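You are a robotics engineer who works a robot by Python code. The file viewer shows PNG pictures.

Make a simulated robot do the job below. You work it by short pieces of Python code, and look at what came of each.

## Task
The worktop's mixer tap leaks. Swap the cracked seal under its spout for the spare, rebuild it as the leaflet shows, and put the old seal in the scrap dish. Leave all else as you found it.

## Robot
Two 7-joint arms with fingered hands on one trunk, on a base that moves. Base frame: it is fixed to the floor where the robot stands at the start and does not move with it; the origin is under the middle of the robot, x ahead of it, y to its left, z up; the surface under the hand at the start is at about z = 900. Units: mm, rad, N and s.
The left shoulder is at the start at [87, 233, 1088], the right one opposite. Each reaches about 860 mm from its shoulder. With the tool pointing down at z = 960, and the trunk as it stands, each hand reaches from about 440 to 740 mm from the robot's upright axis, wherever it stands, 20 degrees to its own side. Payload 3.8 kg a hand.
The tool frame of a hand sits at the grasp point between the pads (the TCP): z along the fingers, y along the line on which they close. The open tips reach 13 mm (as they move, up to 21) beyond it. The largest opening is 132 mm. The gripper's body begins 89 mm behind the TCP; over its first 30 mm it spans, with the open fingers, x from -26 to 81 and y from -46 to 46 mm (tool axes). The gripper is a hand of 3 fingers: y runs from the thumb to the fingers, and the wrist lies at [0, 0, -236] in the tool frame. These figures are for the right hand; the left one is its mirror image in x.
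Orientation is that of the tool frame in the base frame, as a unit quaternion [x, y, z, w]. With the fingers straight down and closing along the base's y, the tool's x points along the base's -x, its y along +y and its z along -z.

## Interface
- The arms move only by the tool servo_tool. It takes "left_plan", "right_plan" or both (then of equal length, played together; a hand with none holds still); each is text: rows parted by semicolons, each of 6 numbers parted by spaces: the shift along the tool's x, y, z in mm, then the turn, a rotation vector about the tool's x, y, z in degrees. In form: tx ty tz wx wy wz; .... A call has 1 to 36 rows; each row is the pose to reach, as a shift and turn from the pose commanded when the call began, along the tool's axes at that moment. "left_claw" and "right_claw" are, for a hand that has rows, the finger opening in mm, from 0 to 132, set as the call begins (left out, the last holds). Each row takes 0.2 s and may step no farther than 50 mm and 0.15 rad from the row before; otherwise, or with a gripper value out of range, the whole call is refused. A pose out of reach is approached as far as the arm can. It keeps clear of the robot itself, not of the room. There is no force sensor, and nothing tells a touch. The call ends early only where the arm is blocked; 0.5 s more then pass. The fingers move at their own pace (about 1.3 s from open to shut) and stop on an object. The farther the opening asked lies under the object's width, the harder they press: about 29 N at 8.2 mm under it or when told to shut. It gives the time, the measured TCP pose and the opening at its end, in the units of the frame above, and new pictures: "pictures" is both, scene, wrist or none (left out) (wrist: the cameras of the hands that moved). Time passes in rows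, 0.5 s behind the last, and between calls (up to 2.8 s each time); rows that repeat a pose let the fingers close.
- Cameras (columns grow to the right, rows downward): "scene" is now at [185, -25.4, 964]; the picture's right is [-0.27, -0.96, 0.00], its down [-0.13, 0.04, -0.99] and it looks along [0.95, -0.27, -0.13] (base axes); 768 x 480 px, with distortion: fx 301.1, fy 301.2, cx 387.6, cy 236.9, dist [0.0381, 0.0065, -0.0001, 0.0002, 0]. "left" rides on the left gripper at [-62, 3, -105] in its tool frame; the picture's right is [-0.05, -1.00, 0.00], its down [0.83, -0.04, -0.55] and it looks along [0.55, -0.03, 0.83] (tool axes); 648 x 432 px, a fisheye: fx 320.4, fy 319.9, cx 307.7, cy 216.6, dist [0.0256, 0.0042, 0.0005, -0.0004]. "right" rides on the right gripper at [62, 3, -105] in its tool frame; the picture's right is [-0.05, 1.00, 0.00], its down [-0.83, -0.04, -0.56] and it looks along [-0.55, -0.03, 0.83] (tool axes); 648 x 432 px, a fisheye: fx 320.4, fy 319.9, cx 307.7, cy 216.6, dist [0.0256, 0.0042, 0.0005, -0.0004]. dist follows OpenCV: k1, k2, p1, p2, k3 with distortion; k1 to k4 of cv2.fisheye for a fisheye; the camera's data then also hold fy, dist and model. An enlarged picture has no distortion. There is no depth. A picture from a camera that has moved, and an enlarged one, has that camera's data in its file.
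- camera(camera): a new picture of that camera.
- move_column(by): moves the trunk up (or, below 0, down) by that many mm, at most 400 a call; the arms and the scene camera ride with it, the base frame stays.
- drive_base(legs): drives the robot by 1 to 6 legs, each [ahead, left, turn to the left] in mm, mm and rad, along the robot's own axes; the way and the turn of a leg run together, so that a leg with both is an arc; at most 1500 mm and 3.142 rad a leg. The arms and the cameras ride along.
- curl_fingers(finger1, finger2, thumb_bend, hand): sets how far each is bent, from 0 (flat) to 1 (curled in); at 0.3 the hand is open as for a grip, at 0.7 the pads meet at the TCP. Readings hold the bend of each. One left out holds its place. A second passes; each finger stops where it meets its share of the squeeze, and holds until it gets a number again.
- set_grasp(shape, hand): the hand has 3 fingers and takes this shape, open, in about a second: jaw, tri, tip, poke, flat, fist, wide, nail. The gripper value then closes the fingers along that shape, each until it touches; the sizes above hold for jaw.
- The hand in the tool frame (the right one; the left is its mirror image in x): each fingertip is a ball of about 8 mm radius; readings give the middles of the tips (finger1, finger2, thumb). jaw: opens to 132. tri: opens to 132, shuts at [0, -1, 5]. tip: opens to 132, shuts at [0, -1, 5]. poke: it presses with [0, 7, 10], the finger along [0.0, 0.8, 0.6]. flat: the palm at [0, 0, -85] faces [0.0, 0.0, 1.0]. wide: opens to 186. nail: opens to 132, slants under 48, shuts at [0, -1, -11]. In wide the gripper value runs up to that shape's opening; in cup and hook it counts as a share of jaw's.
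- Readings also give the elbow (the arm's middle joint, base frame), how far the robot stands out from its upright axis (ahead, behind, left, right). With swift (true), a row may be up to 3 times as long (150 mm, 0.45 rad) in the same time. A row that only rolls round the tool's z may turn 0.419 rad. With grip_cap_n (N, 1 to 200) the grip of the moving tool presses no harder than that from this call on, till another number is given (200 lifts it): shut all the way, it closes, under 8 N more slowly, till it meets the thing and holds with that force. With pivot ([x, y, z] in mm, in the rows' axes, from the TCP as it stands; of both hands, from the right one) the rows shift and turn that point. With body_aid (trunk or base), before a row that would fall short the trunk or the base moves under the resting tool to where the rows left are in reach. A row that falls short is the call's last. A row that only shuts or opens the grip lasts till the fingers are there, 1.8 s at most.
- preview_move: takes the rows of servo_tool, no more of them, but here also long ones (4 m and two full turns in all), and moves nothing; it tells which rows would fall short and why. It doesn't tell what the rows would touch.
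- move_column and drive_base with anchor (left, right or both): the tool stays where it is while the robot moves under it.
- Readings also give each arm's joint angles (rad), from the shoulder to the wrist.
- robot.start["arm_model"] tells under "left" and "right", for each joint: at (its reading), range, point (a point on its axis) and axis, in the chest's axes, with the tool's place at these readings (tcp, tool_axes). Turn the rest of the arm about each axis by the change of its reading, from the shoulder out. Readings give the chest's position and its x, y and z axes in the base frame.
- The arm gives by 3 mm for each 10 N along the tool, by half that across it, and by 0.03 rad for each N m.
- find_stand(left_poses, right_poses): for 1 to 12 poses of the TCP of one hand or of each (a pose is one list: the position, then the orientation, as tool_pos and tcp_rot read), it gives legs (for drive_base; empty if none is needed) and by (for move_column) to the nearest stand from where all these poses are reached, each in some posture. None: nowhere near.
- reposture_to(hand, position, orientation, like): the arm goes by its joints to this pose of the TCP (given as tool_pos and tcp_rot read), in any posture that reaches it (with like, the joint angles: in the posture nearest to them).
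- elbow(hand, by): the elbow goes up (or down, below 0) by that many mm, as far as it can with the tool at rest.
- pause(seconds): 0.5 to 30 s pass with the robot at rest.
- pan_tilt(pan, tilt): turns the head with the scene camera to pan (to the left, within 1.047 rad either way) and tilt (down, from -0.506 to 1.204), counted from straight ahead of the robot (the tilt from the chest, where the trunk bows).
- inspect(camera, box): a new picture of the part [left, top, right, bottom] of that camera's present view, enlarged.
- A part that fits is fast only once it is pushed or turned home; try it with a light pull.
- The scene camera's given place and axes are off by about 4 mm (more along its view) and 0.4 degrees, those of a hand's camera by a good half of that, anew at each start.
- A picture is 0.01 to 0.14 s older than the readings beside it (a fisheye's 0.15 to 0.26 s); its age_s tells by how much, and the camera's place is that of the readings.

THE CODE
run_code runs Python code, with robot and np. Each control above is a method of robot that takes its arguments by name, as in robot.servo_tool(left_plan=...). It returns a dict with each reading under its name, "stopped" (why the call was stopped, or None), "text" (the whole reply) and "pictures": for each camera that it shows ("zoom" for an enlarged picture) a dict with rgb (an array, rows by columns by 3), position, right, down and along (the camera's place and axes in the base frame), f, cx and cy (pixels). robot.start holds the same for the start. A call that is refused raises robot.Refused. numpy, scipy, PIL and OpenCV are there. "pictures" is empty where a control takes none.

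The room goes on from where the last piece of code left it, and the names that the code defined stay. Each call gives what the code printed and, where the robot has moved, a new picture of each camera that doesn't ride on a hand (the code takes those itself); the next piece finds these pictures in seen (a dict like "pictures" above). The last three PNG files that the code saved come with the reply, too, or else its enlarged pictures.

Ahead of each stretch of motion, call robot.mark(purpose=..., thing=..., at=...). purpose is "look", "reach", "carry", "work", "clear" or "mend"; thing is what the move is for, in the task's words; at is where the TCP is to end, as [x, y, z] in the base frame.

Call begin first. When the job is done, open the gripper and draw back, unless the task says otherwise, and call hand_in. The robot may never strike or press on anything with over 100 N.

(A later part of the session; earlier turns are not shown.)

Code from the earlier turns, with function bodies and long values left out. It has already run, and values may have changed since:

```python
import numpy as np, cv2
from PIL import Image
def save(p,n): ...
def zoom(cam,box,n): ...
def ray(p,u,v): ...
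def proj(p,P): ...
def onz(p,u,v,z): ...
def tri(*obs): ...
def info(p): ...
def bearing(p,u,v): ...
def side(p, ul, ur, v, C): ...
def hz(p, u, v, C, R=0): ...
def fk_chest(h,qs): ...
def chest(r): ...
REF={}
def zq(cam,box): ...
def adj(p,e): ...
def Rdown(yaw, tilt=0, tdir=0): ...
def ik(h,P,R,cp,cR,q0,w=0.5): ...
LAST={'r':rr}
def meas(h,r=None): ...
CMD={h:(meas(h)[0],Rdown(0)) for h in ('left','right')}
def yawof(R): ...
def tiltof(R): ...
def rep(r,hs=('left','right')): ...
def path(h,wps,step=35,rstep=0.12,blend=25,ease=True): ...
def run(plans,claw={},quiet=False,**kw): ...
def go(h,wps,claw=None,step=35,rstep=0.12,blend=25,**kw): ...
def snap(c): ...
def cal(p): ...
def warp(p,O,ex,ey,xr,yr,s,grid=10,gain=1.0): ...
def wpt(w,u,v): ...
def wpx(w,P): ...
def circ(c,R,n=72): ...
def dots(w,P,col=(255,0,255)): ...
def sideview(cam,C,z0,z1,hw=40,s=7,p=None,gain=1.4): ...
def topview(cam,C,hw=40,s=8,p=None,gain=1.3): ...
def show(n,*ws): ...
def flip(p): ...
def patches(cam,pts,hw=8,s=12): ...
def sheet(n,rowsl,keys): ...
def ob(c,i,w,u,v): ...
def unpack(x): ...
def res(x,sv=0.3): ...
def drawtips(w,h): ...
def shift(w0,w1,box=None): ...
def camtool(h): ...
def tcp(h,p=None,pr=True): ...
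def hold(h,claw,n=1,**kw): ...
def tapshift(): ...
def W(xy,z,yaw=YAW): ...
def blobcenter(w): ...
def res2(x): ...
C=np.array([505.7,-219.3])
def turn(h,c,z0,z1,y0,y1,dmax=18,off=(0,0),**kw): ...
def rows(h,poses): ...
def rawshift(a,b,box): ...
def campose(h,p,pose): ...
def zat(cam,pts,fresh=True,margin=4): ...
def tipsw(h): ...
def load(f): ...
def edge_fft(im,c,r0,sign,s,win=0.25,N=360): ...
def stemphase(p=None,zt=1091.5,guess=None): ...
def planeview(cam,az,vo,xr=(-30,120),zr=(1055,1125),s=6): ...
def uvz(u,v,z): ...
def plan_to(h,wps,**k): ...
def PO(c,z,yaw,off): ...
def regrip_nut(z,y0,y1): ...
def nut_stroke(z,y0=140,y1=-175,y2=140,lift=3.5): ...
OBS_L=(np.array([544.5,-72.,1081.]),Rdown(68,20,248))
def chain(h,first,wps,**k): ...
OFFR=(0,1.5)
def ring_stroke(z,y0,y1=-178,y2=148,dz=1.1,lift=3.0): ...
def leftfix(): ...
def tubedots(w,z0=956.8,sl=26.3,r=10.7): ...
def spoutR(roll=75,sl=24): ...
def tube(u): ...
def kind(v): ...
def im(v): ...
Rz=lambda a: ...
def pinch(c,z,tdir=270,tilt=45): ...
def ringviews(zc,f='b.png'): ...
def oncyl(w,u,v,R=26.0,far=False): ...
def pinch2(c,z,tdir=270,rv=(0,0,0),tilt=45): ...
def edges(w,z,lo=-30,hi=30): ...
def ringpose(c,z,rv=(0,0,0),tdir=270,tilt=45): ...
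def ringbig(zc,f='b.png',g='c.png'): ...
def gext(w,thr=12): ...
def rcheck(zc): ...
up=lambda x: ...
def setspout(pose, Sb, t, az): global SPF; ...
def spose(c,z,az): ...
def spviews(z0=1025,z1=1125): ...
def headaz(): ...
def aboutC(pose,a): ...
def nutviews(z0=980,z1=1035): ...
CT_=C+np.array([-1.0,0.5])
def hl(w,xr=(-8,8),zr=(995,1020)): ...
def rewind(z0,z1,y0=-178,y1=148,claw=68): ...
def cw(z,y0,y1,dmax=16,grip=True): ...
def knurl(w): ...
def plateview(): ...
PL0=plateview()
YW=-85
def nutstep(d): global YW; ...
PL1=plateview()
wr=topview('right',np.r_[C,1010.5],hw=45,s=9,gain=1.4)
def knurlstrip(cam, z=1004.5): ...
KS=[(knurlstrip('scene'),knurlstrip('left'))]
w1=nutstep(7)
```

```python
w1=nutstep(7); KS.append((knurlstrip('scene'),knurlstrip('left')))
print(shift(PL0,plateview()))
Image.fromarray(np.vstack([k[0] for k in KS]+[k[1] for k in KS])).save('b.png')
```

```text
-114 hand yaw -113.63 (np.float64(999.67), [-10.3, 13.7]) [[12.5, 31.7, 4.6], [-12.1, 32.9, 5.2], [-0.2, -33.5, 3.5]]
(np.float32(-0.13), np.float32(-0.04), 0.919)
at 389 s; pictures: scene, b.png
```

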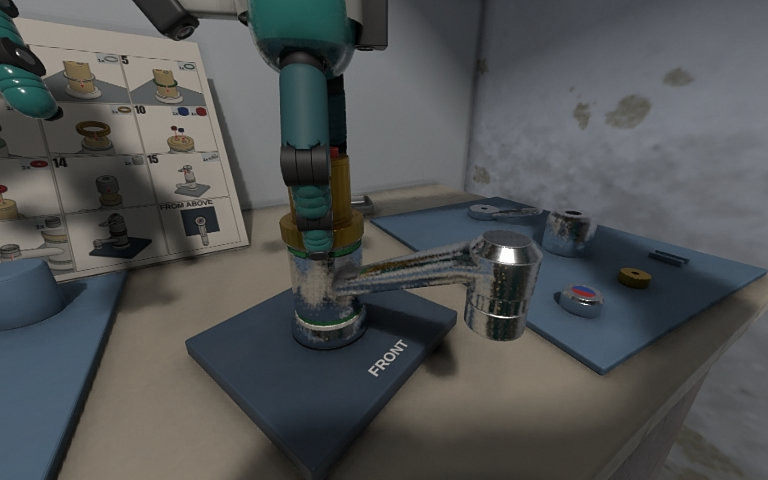

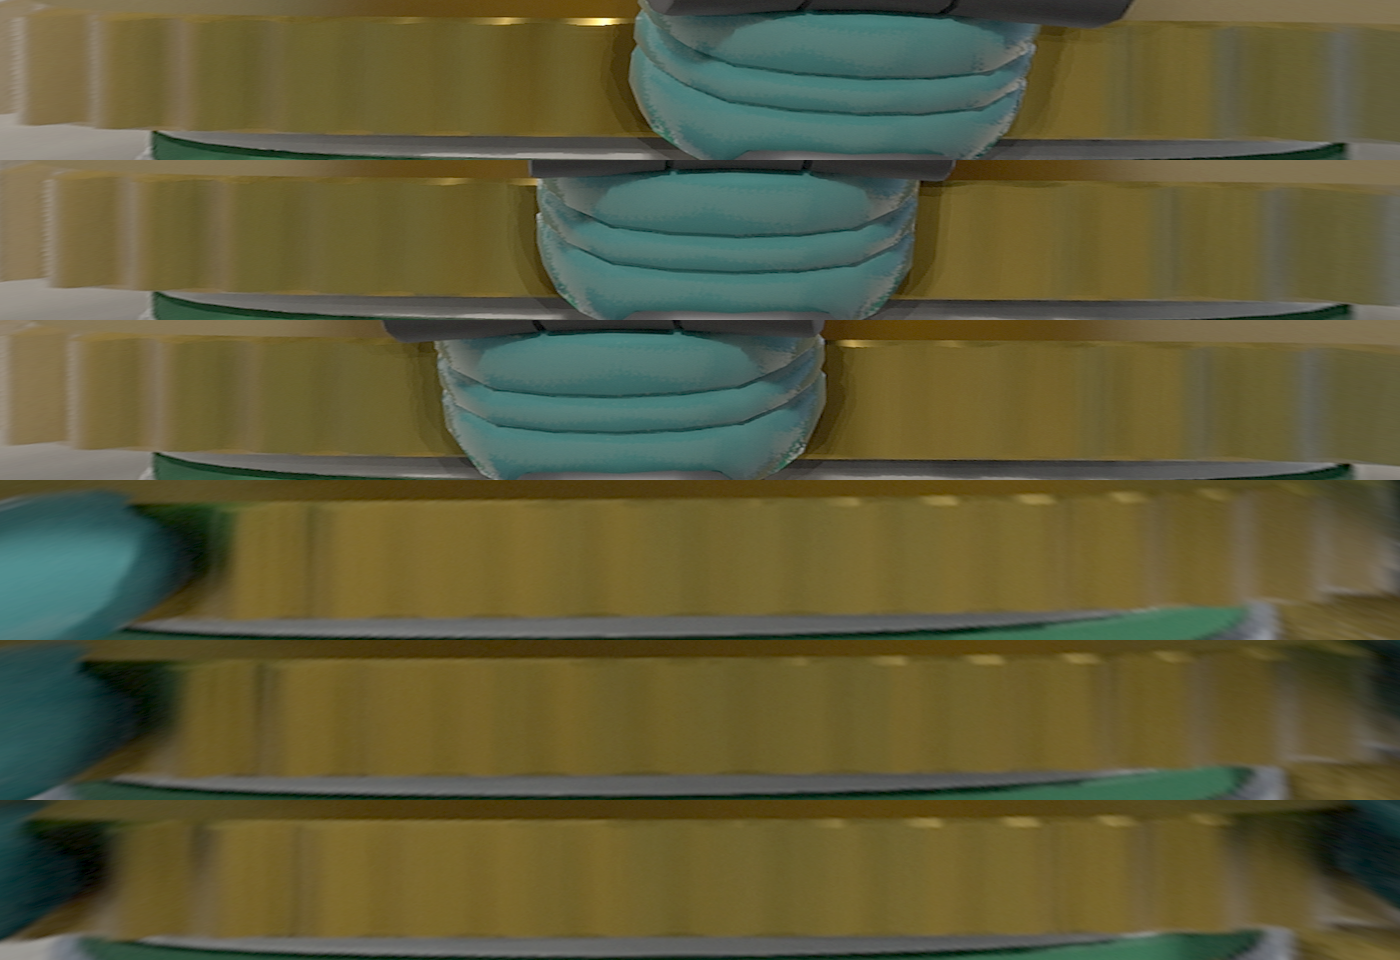

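```python
def phase(im,x0=780,x1=1250,per=90.):
    b=im[45:105,x0:x1].astype(float).sum(2).mean(0); b-=np.convolve(np.pad(b,45,mode='edge'),np.ones(91)/91,'valid'); x=np.arange(x0,x1)
    c=(b*np.hanning(len(b))*np.exp(2j*np.pi*x/per)).sum(); return np.angle(c)/2/np.pi*per/10
print([round(phase(k[1]),1) for k in KS])
print(type(REF['sleeve']), [type(x) for x in REF['sleeve']] if isinstance(REF['sleeve'],(tuple,list)) else REF['sleeve'].keys())
w1=nutstep(7); KS.append((knurlstrip('scene'),knurlstrip('left'))); print([round(phase(k[1]),1) for k in KS], shift(PL0,plateview()))
w0=sideview('scene',C,975,1030,hw=38,s=12,gain=1.6,p=REF['A2']); show('b.png',w0,w1)
```

```text
[np.float64(4.5), np.float64(-0.3), np.float64(3.0)]
<class 'list'> [<class 'dict'>, <class 'dict'>]
-121 hand yaw -120.47 (np.float64(998.92), [1.4, 7.3, 17.0]) [[12.5, 31.7, 4.6], [-12.1, 32.9, 5.2], [-0.2, -33.5, 3.5]]
[np.float64(4.5), np.float64(-0.3), np.float64(3.0), np.float64(-3.4)] (np.float32(-0.11), np.float32(-0.16), 0.89)
at 390 s; pictures: scene, b.png
```

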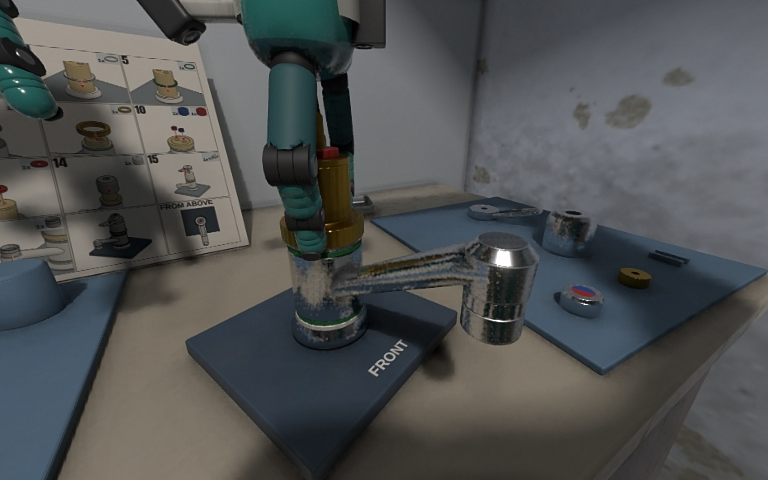

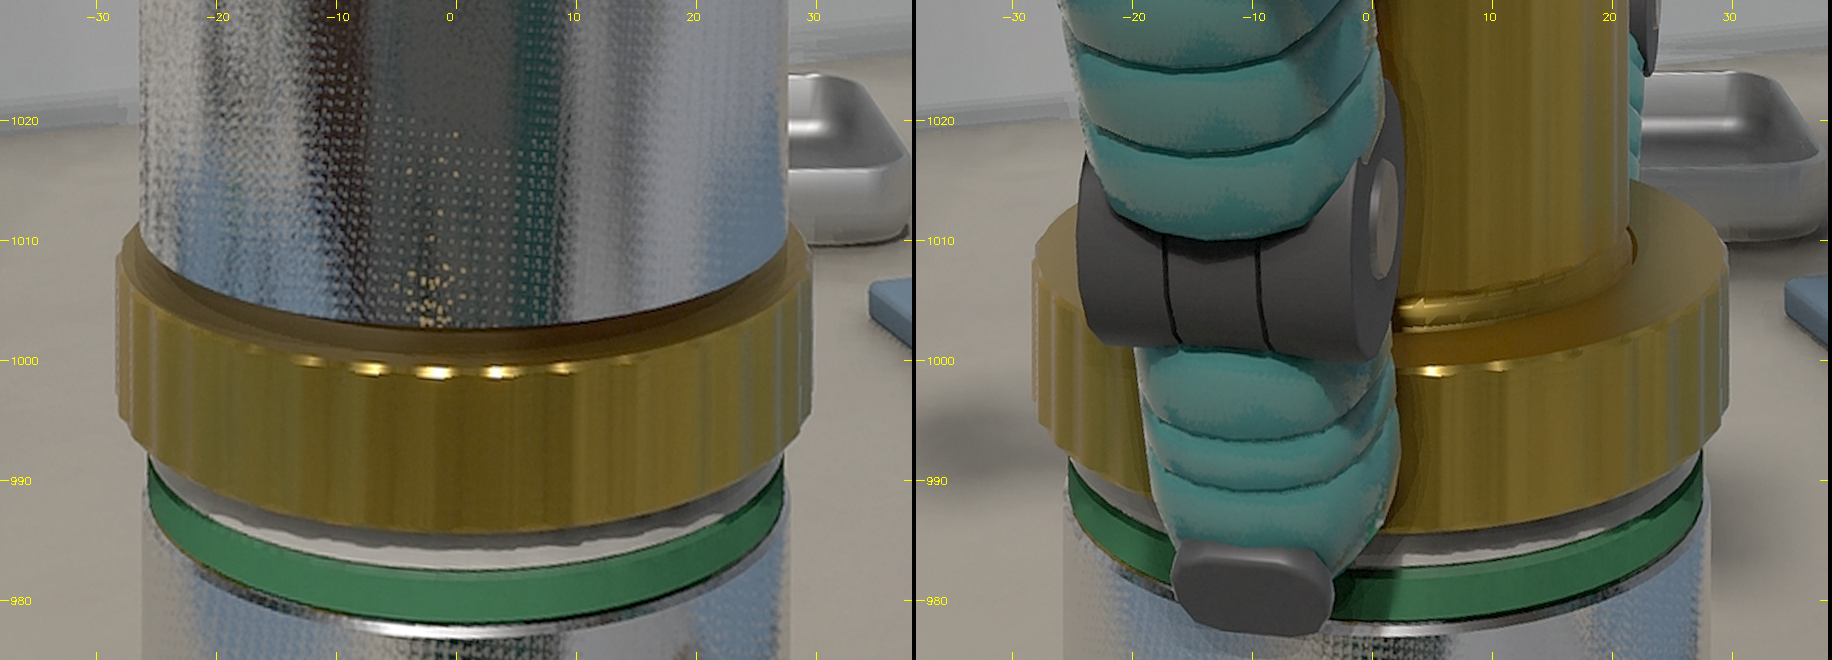

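```python
for i in range(8):
    w1=nutstep(7); KS.append((knurlstrip('scene'),knurlstrip('left')))
    d=(phase(KS[-1][1])-phase(KS[-2][1])+8)%9-8; sh=shift(PL0,plateview()); print('  nut moved %.1f'%d,sh)
    if d>-3 or np.hypot(sh[0],sh[1])>0.7: break
Image.fromarray(np.vstack([k[1] for k in KS[-5:]])).save('b.png'); show('c.png',w0,w1)
```

```text
-128 hand yaw -127.28 (np.float64(998.75), [-6.2, 1.4, 10.5, 20.3]) [[12.5, 31.7, 4.6], [-12.1, 32.9, 5.2], [-0.2, -33.5, 3.5]]
  nut moved -5.9 (np.float32(-0.22), np.float32(-0.09), 0.857)
-135 hand yaw -134.18 (np.float64(998.67), [-13.2, -3.9, 4.4, 13.8]) [[12.5, 31.7, 4.6], [-12.1, 32.9, 5.2], [-0.2, -33.5, 3.5]]
  nut moved -6.1 (np.float32(-0.17), np.float32(-0.19), 0.83)
-142 hand yaw -141.12 (np.float64(998.58), [-18.1, -8.5, 0.1, 9.0, 18.8]) [[12.4, 31.9, 4.7], [-12.1, 32.9, 5.2], [-0.2, -33.5, 3.5]]
  nut moved -5.7 (np.float32(-0.19), np.float32(0.02), 0.8)
-149 hand yaw -147.8 (np.float64(998.58), [-18.1, -8.3, 0.1, 9.2, 18.9]) [[11.6, 29.6, 4.4], [-12.0, 34.0, 5.2], [-0.2, -33.5, 3.5]]
  nut moved -1.2 (np.float32(-0.07), np.float32(-0.02), 0.792)
at 393 s; pictures: scene, b.png, c.png
```

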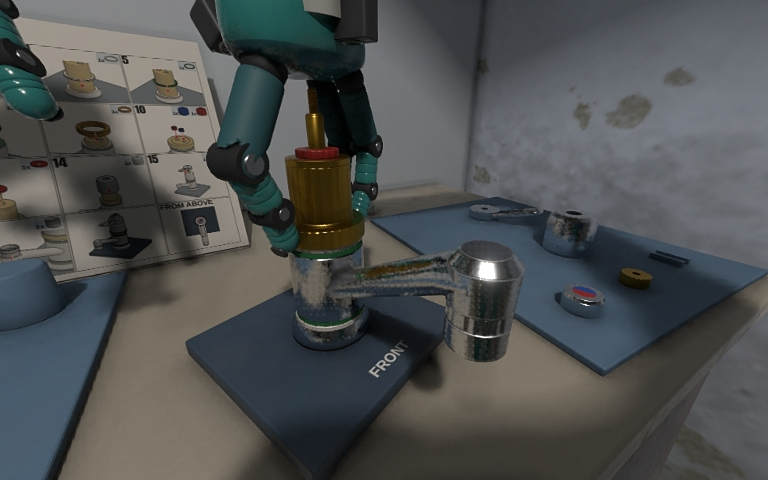

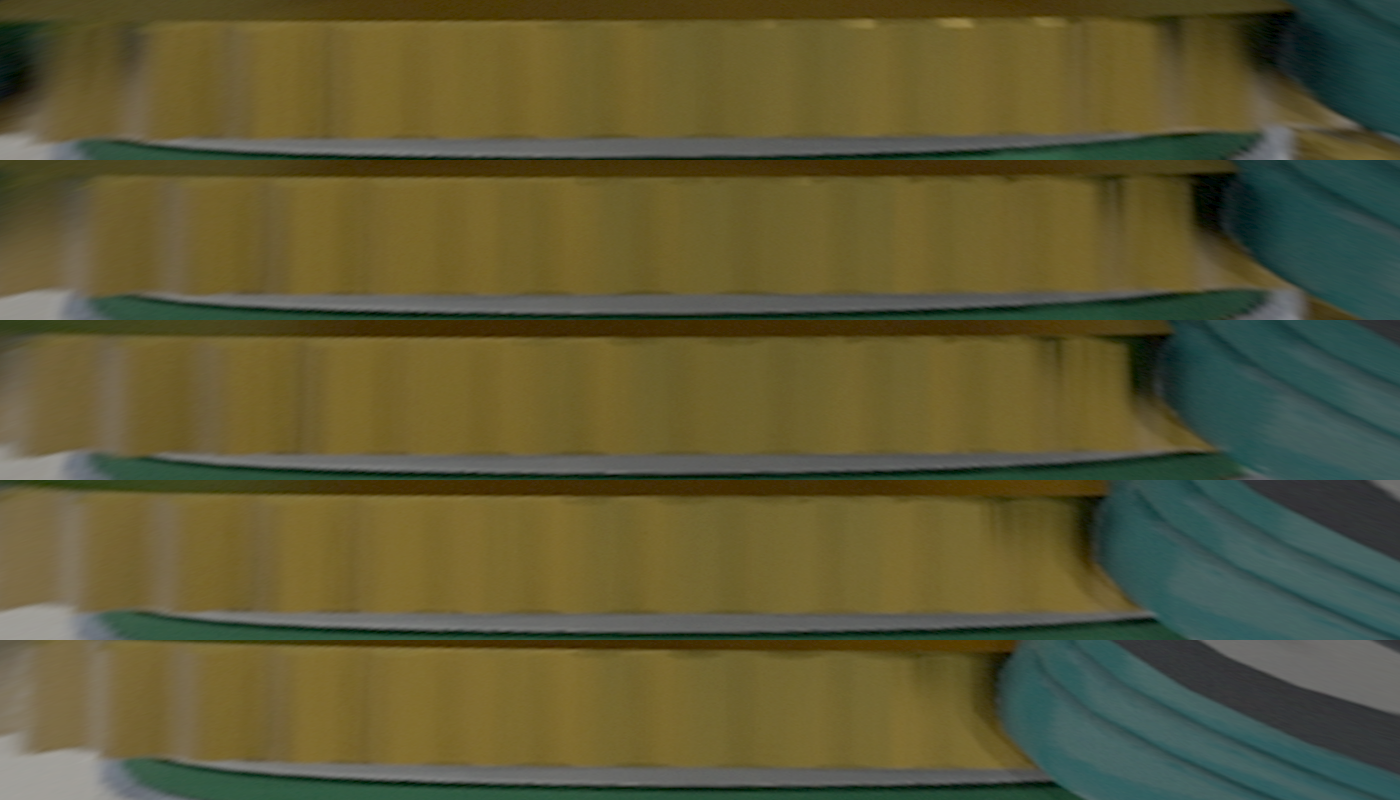

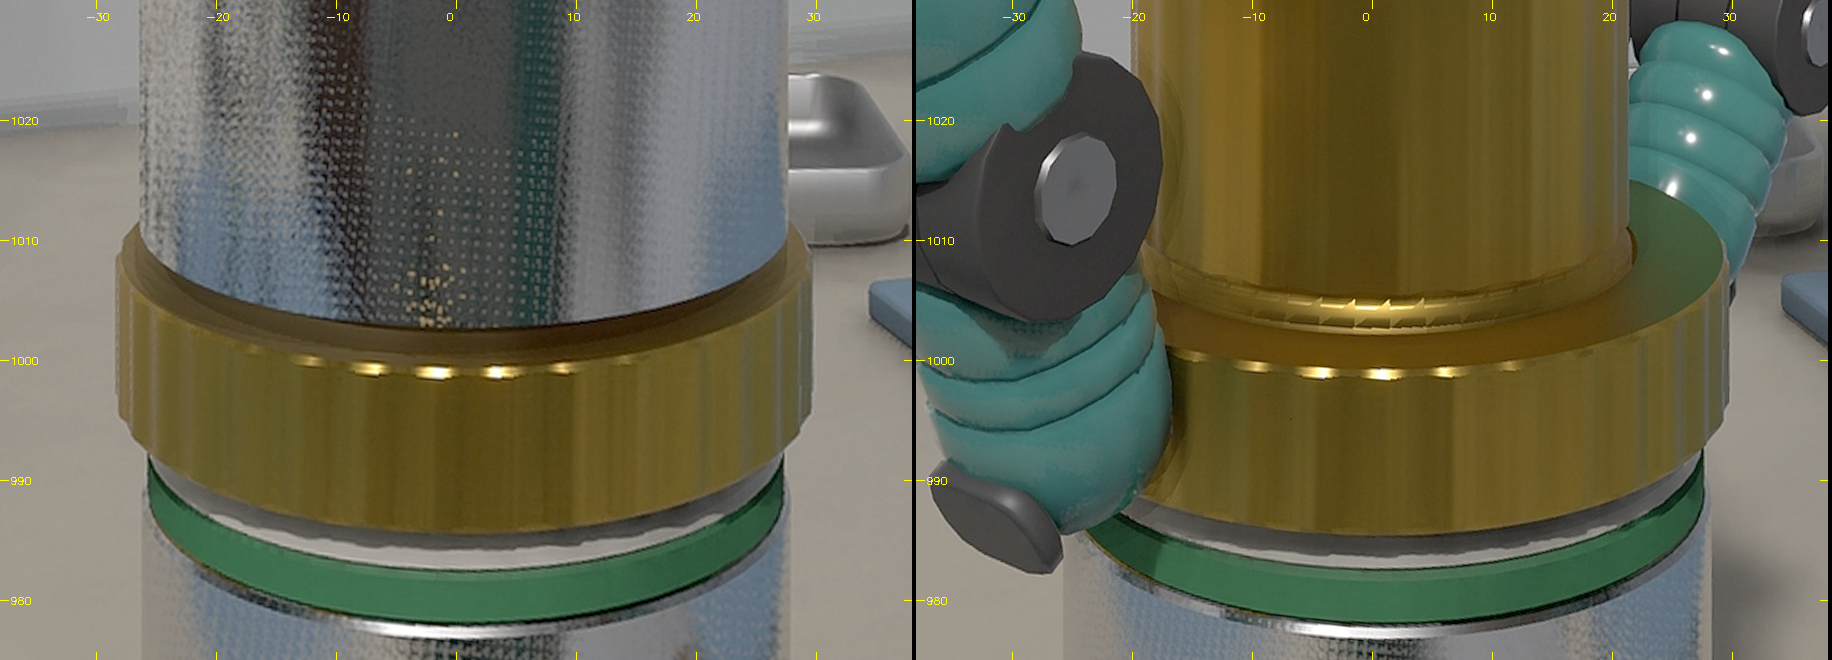

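```python
def headviews(az):
    H=np.r_[C,0]+[133*np.cos(np.radians(az)),133*np.sin(np.radians(az)),0]
    w1=sideview('scene',H[:2],975,1050,hw=40,s=10,gain=1.5); w2=sideview('left',H[:2],975,1050,hw=40,s=10,gain=1.5); show('b.png',w1,w2); return w1,w2
w1,w2=headviews(184)
print(w1['ex'],w2['ex'],w1['O'])
```

```text
[-0.7682 -0.6402  0.    ] [-0.7716  0.6361  0.    ] [ 373.024  -228.5776    0.    ]
at 393 s; pictures: b.png
```

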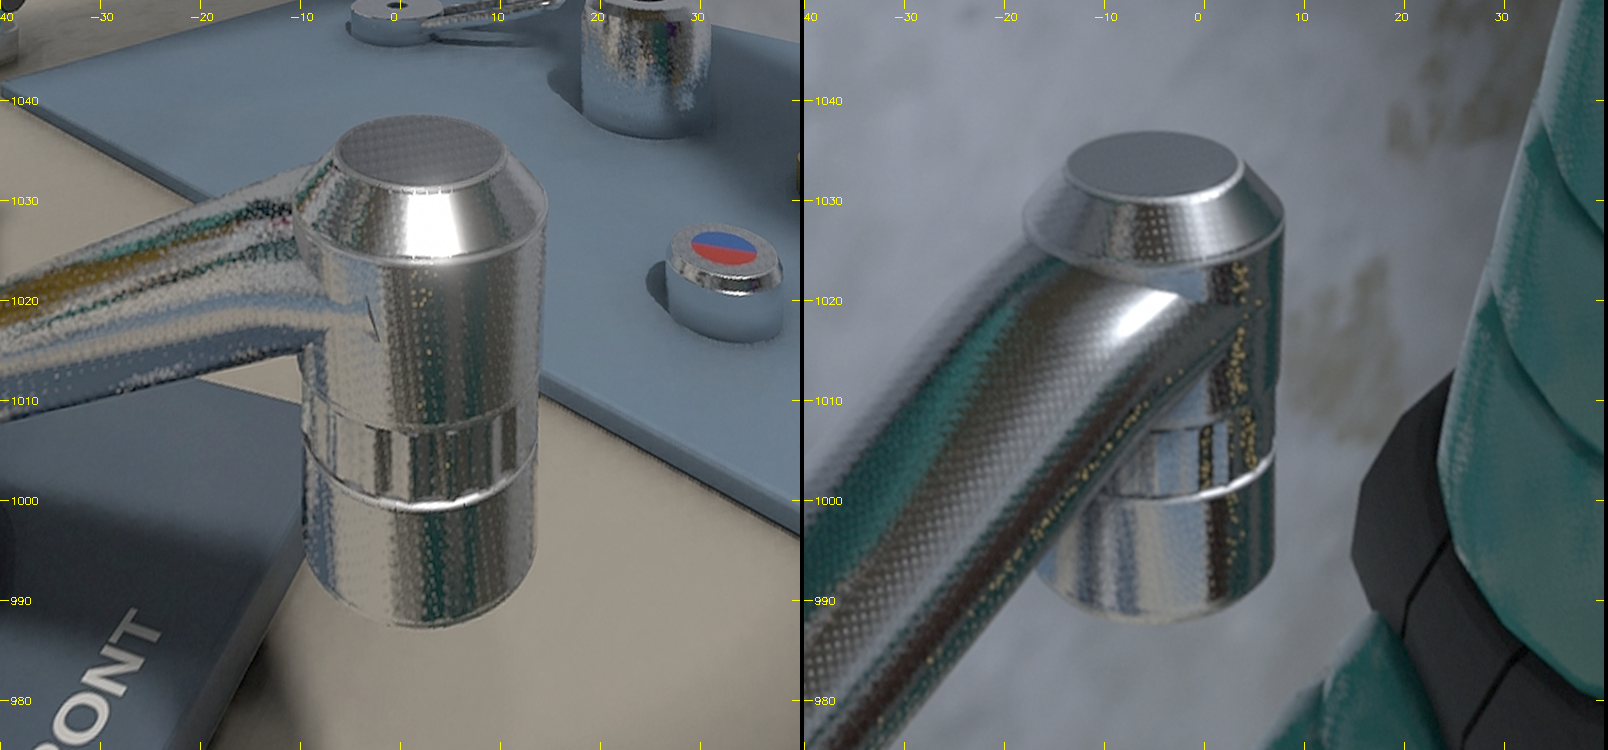

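```python
F2=np.array([12.2,10.5,5.0]); RPU=Rdown(82,45,262)
def tipat(P,R=RPU,F=F2): return (np.array(P,float)-R@F,R)
def ballat(az,gap=0,z=1021):
    a=np.radians(az); return np.r_[C+131.3*np.array([np.cos(a),np.sin(a)])-(21.5+gap)*np.array([-np.sin(a),np.cos(a)]),z]
print(ballat(186.3),ballat(200.6))
wps=[tipat([440,-110,1060],Rdown(76,34,256)),tipat([380,-165,1028]),tipat(ballat(186.3,8))]
ps,t=plan_to('left',wps,step=26,rstep=0.1,blend=20); print(len(ps),t)
ps2=chain('left',ps,[tipat(ballat(200.6))],step=10); print(robot.preview_move(left_plan=rows('left',ps2))['text'])
P,R=tipat(ballat(200.6))
for n,t_ in [('palm+',[0,46,-89]),('palm-',[0,-46,-89]),('cam',[-62,3,-105]),('wrist',[0,0,-236]),('thumbknuckle',[0,-45,-60])]: print(n,(P+R@np.array(t_)).round(0))
P,R=CMD['right']
for n,t_ in [('R palm-',[0,-46,-89]),('R thumbknuckle',[0,-65,-45]),('R cam',[62,3,-105]),('R box',[-40,0,-110])]: print(n,(P+R@np.array(t_)).round(0))
```

```text
[ 372.8336 -212.338  1021.    ] [ 375.2308 -245.3715 1021.    ]
10 every row is in reach
left fingertips at the last pose, as now bent (base frame): [[346.0, -182.0, 1003.0], [343.0, -198.0, 1021.0], [422.0, -200.0, 1013.0]]
every row is in reach
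left fingertips at the last pose, as now bent (base frame): [[349.0, -223.0, 1003.0], [346.0, -239.0, 1021.0], [425.0, -241.0, 1013.0]]
palm+ [ 351. -166. 1079.]
palm- [ 442. -179. 1079.]
cam [ 401. -117. 1046.]
wrist [ 411.  -70. 1183.]
thumbknuckle [ 438. -199. 1058.]
R palm- [ 480. -178. 1096.]
R thumbknuckle [ 470. -162. 1052.]
R cam [ 559. -188. 1112.]
R box [ 470. -238. 1117.]
at 393 s; pictures: scene
```

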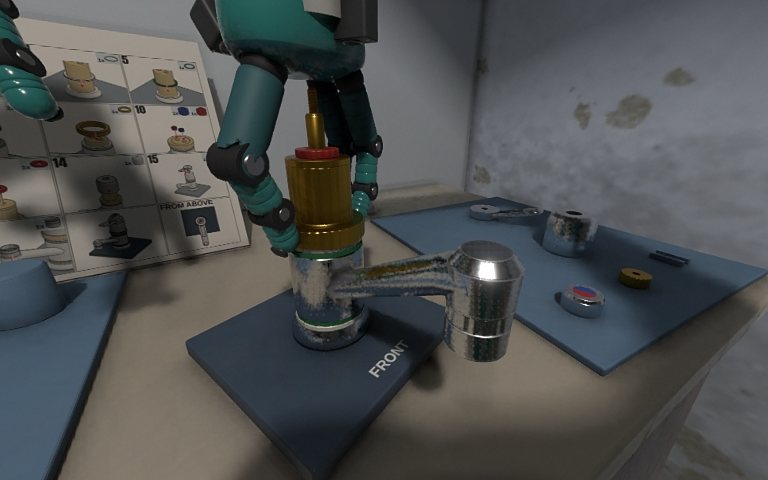

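```python
wps=[tipat([425,-100,1062],Rdown(76,34,256)),tipat([378,-160,1028]),tipat(ballat(186.3,7))]
robot.mark(purpose='reach',thing='spout',at=list(map(float,tipat(ballat(186.3))[0])))
r=go('left',wps,claw=4,step=26,rstep=0.1,blend=20)
H=np.array([375.2,-233.8])
w1=sideview('scene',H,975,1060,hw=50,s=9,gain=1.5); w2=sideview('left',H,975,1060,hw=50,s=9,gain=1.5); show('b.png',w1,w2)
```

```text
t=396.1 stopped=None chest=[94.1, -99.6, 1183.2]
 left p=[388.4, -192.2, 1013.8] d=[4.2, 2.6, -2.1] yaw=81.9 lean=[-0.099, -0.7] open=5.6 tips=[[-11.6, 9.5, 4.2], [11.8, 9.4, 5.1], [-0.1, -11.2, 3.8]] q=[1.43, 0.8, -1.18, 2.26, -1.66, 0.84, 1.61]
at 396 s; pictures: scene, b.png
```

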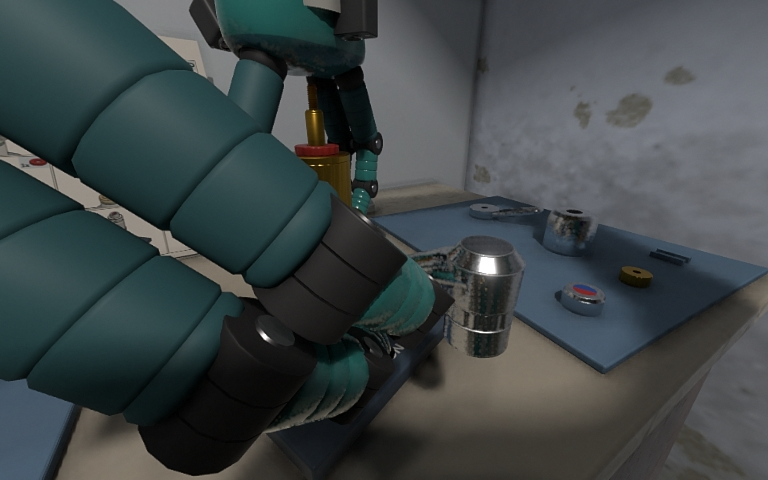

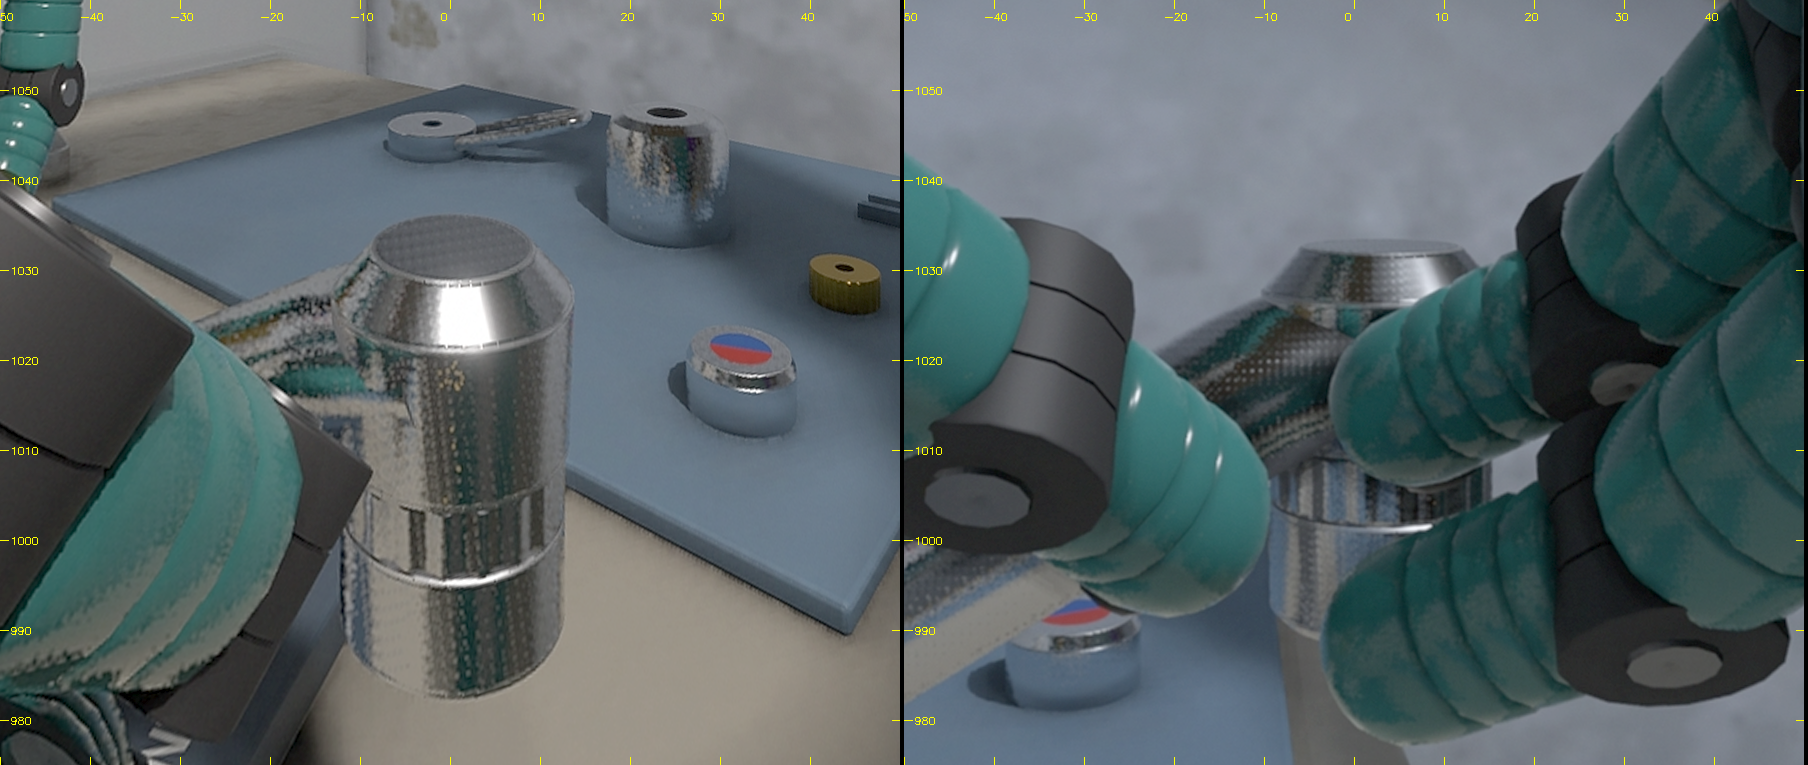

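```python
robot.mark(purpose='work',thing='spout',at=list(map(float,tipat(ballat(200.6))[0])))
ps=[tipat(ballat(186.3,3))]+[tipat(ballat(a,-0.5)) for a in (187,189.5,192.5,195.5,198,199.6)]
r=run({'left':ps})
H=C+131.3*np.array([np.cos(np.radians(200.6)),np.sin(np.radians(200.6))])
w1=sideview('scene',H,975,1060,hw=50,s=9,gain=1.5); w2=sideview('left',H,975,1060,hw=50,s=9,gain=1.5); show('b.png',w1,w2); print(w1['ex'],w2['ex'])
pr=snap('right'); show('c.png',pr['rgb'])
```

```text
t=397.9 stopped=None chest=[91.5, -101.9, 1184.0]
 left p=[386.6, -231.7, 1015.7] d=[-0.5, 1.3, -0.2] yaw=81.8 lean=[-0.102, -0.7] open=5.8 tips=[[-11.6, 9.5, 4.2], [12.6, 10.7, 4.6], [-0.1, -11.2, 3.8]] q=[1.47, 0.68, -1.2, 2.17, -1.7, 0.84, 1.66]
[-0.8326 -0.5539  0.    ] [-0.9947  0.1032  0.    ]
at 398 s; pictures: scene, b.png, c.png
```

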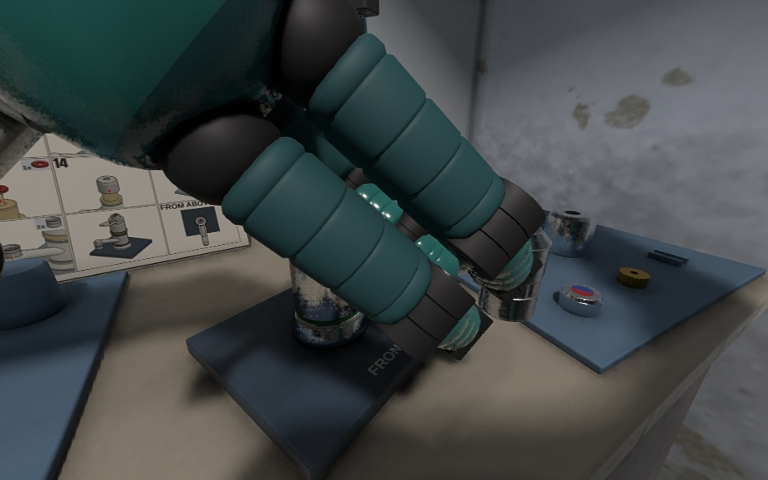

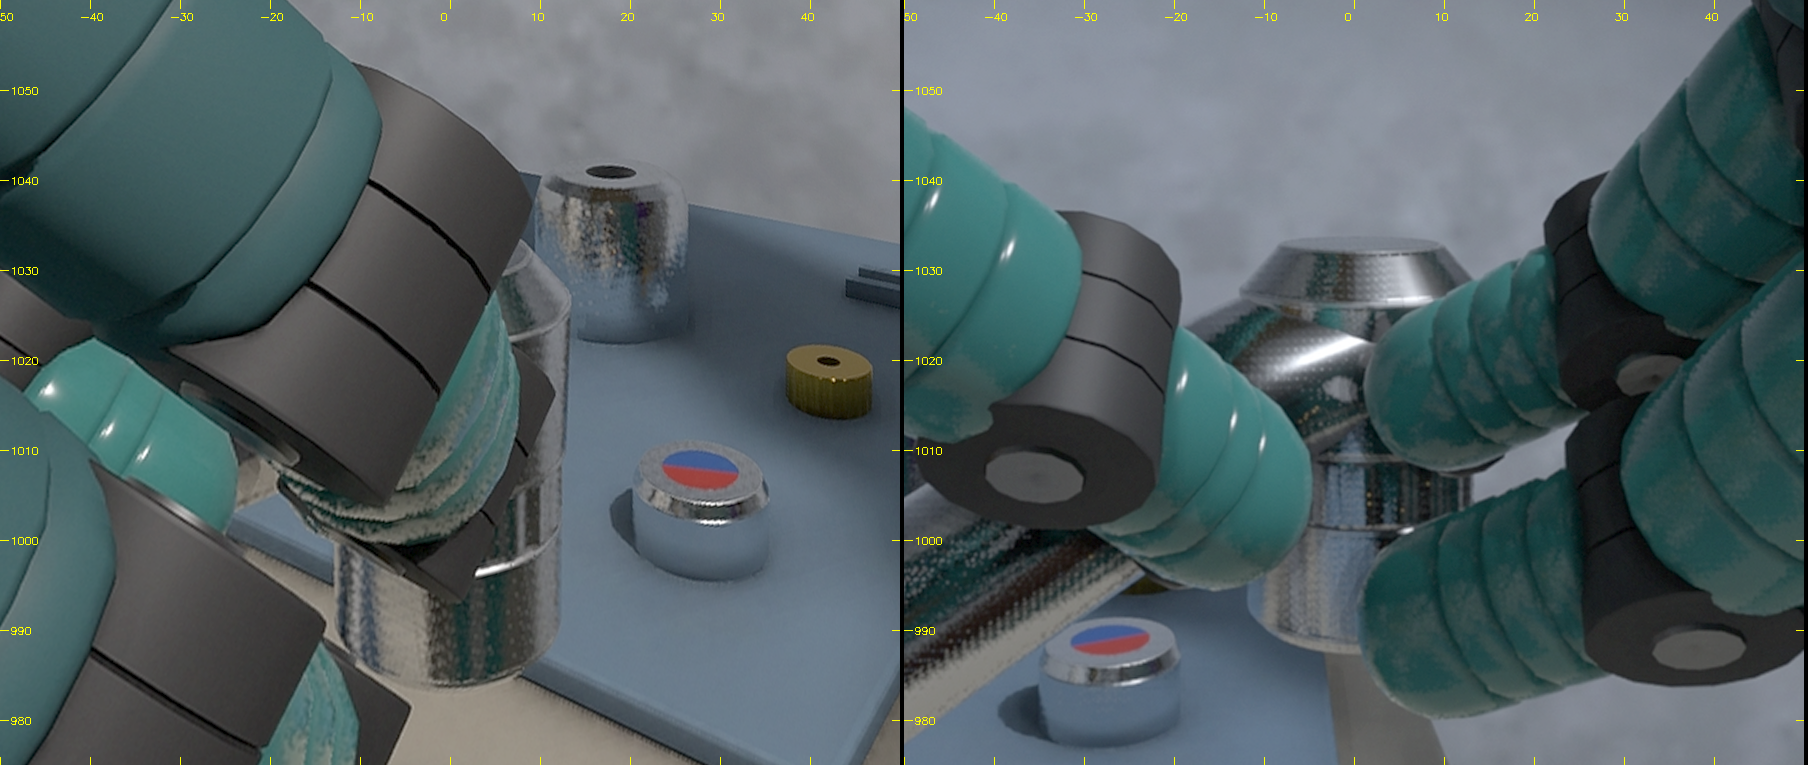

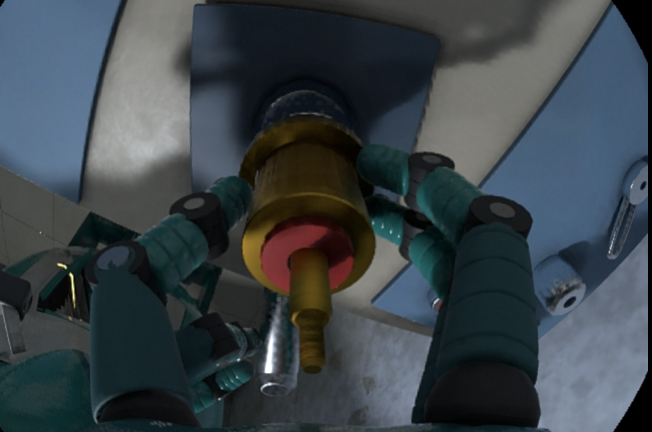

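```python
r=run({'left':[tipat(ballat(200.3,-0.5)),tipat(ballat(200.9,-0.5))]},quiet=True)
robot.mark(purpose='clear',thing='spout',at=list(map(float,OBS_L[0])))
wps=[tipat([379,-165,1030]),tipat([425,-100,1062],Rdown(76,34,256)),OBS_L]
r=go('left',wps,claw=60,step=26,rstep=0.1,blend=20)
w1,w2=headviews(200.6); print(w1['ex'],w2['ex'])
w1=sideview('scene',C,975,1030,hw=38,s=12,gain=1.6); print(knurl(w1)); show('c.png',w0,w1)
```

```text
t=402.3 stopped=None chest=[92.0, -102.3, 1183.8]
 left p=[545.1, -70.2, 1082.3] d=[0.6, 1.8, 1.3] yaw=68.0 lean=[-0.129, -0.322] open=59.7 tips=[[-11.7, 37.5, 4.3], [11.7, 38.6, 4.9], [0.2, -39.0, 3.1]] q=[1.68, 0.85, -1.12, 1.62, -1.18, 1.49, 0.78]
[-0.8388 -0.5445  0.    ] [-0.8231  0.568   0.    ]
(np.float64(998.92), [-14.0, -4.7, 3.7, 13.1])
at 402 s; pictures: scene, b.png, c.png
```

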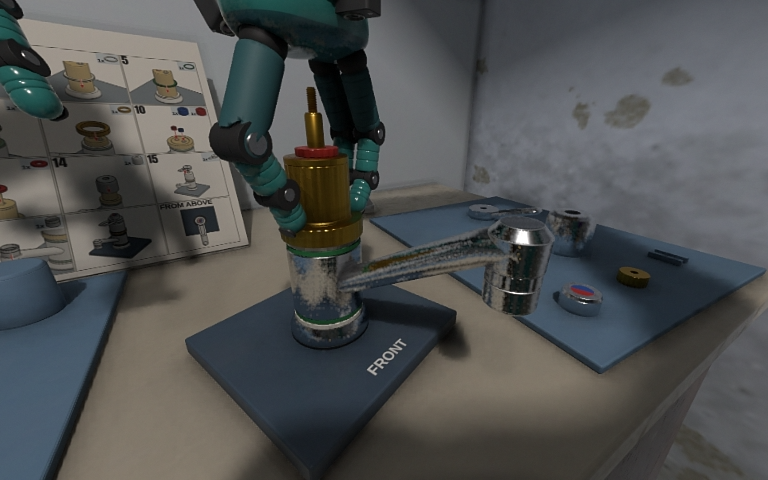

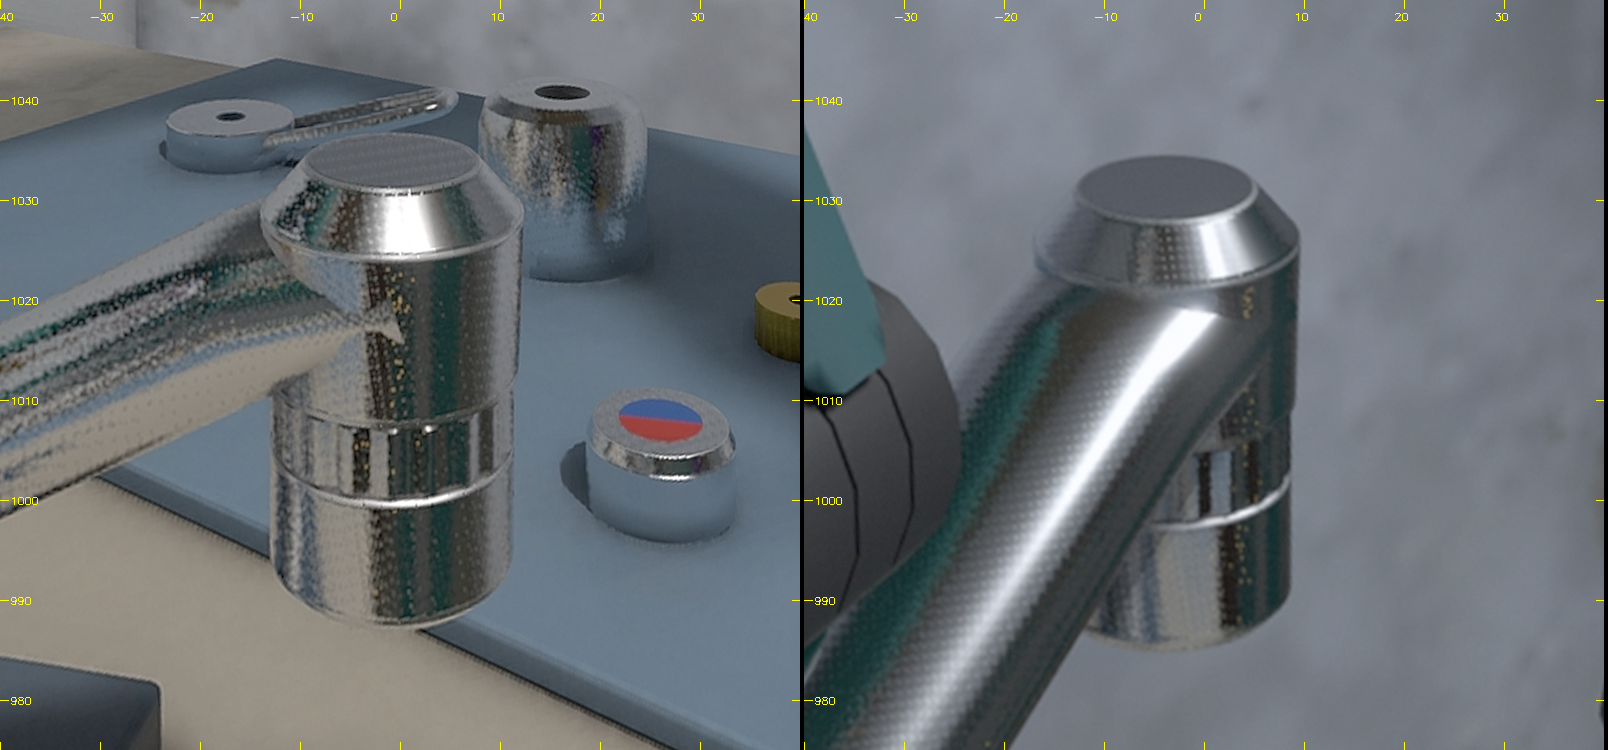

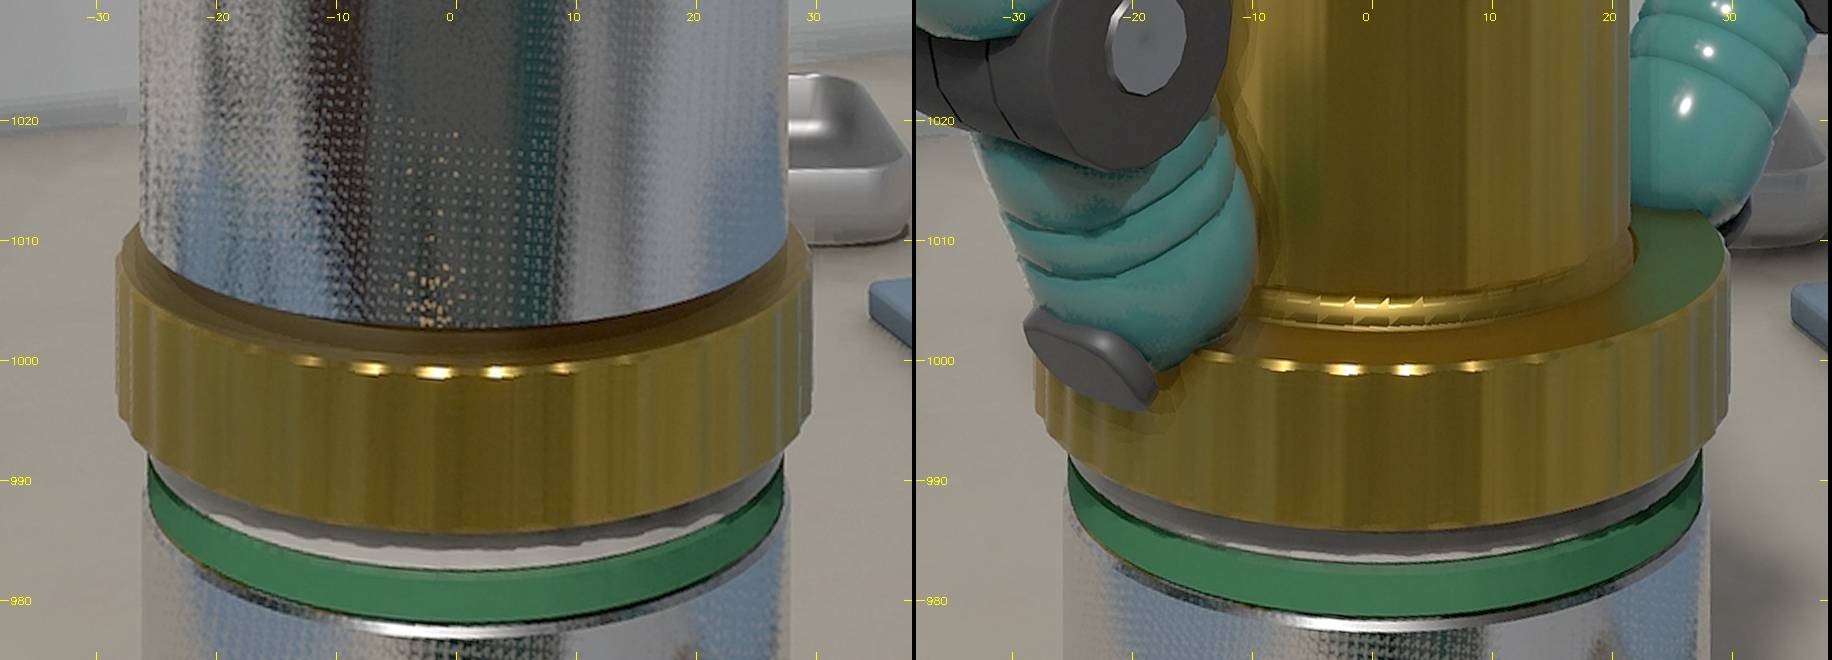

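```python
r=LAST['r']; print(r['text']); print(CMD['right'][0]); tcp('right')
```

```text
t: 402.3
left_tool_pos: [545.1, -70.2, 1082.3]
left_tcp_rot: [-0.55, 0.816, -0.099, -0.146]
left_opening: 59.7
left_shape: jaw
left_bend: [0.52, 0.52, 0.52]
left_fingertips: [[-11.7, 37.5, 4.3], [11.7, 38.6, 4.9], [0.2, -39.0, 3.1]]
left_joint angles: [1.677, 0.846, -1.124, 1.621, -1.175, 1.492, 0.782]
left_elbow: [430.5, 263.2, 1246.5]
right_tool_pos: [504.8, -218.8, 1017.3]
right_tcp_rot: [0.964, 0.267, 0.007, 0.001]
right_opening: 40.5
right_shape: jaw
right_bend: [0.57, 0.57, 0.58]
right_fingertips: [[12.4, 29.4, 4.8], [-12.2, 29.2, 5.0], [0.0, -27.8, 2.8]]
right_joint angles: [1.682, 0.995, -1.286, 1.984, 1.738, -1.532, 2.377]
right_elbow: [408.9, -505.0, 1257.2]
left joints allow a turn about the tool's z of: [3.84, -2.967]
trunk travel left (down, up): [-482.0, 0.0]
robot x, y, heading: [110.7, -99.0, -0.003]
stands out: [517.0, 280.0, 429.0, 465.0]
chest position: [92.0, -102.3, 1183.8]
chest axes: [[0.9926, -0.0014, -0.1213], [0.0014, 1.0, 0.0001], [0.1213, -0.0002, 0.9926]]
head pan, tilt: [-0.55, 0.38]
[ 503.9274 -217.5142 1007.1   ]
  true right [504.87, -218.8, 1016.71] d [0.94, -1.28, 9.61] yaw -149.05 lean [0.0113, 0.0059]
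at 402 s; pictures: none, as the robot has not moved
```

```python
robot.mark(purpose='mend',thing='ring nut',at=list(map(float,PO(CT_,1007.5,-149,OFFR)[0])))
r=run({'right':[PO(CT_,1013,-149,OFFR),PO(CT_,1017,-149,OFFR)]},{'right':68})
w1=sideview('scene',C,975,1030,hw=38,s=12,gain=1.6); print(knurl(w1)); show('c.png',w0,w1)
w1,w2=headviews(200.6)
```

```text
t=403.7 stopped=None chest=[93.2, -102.0, 1183.6]
 right p=[504.7, -218.4, 1017.5] d=[0.8, -0.9, 0.5] yaw=-149.0 lean=[0.004, -0.001] open=68.3 tips=[[11.8, 42.0, 6.1], [-11.6, 42.2, 5.5], [-0.2, -43.1, 3.9]] q=[1.68, 0.99, -1.29, 1.98, 1.74, -1.54, 2.38]
(np.float64(998.75), [-14.0, -4.5, 3.8, 13.1])
at 404 s; pictures: scene, c.png, b.png
```

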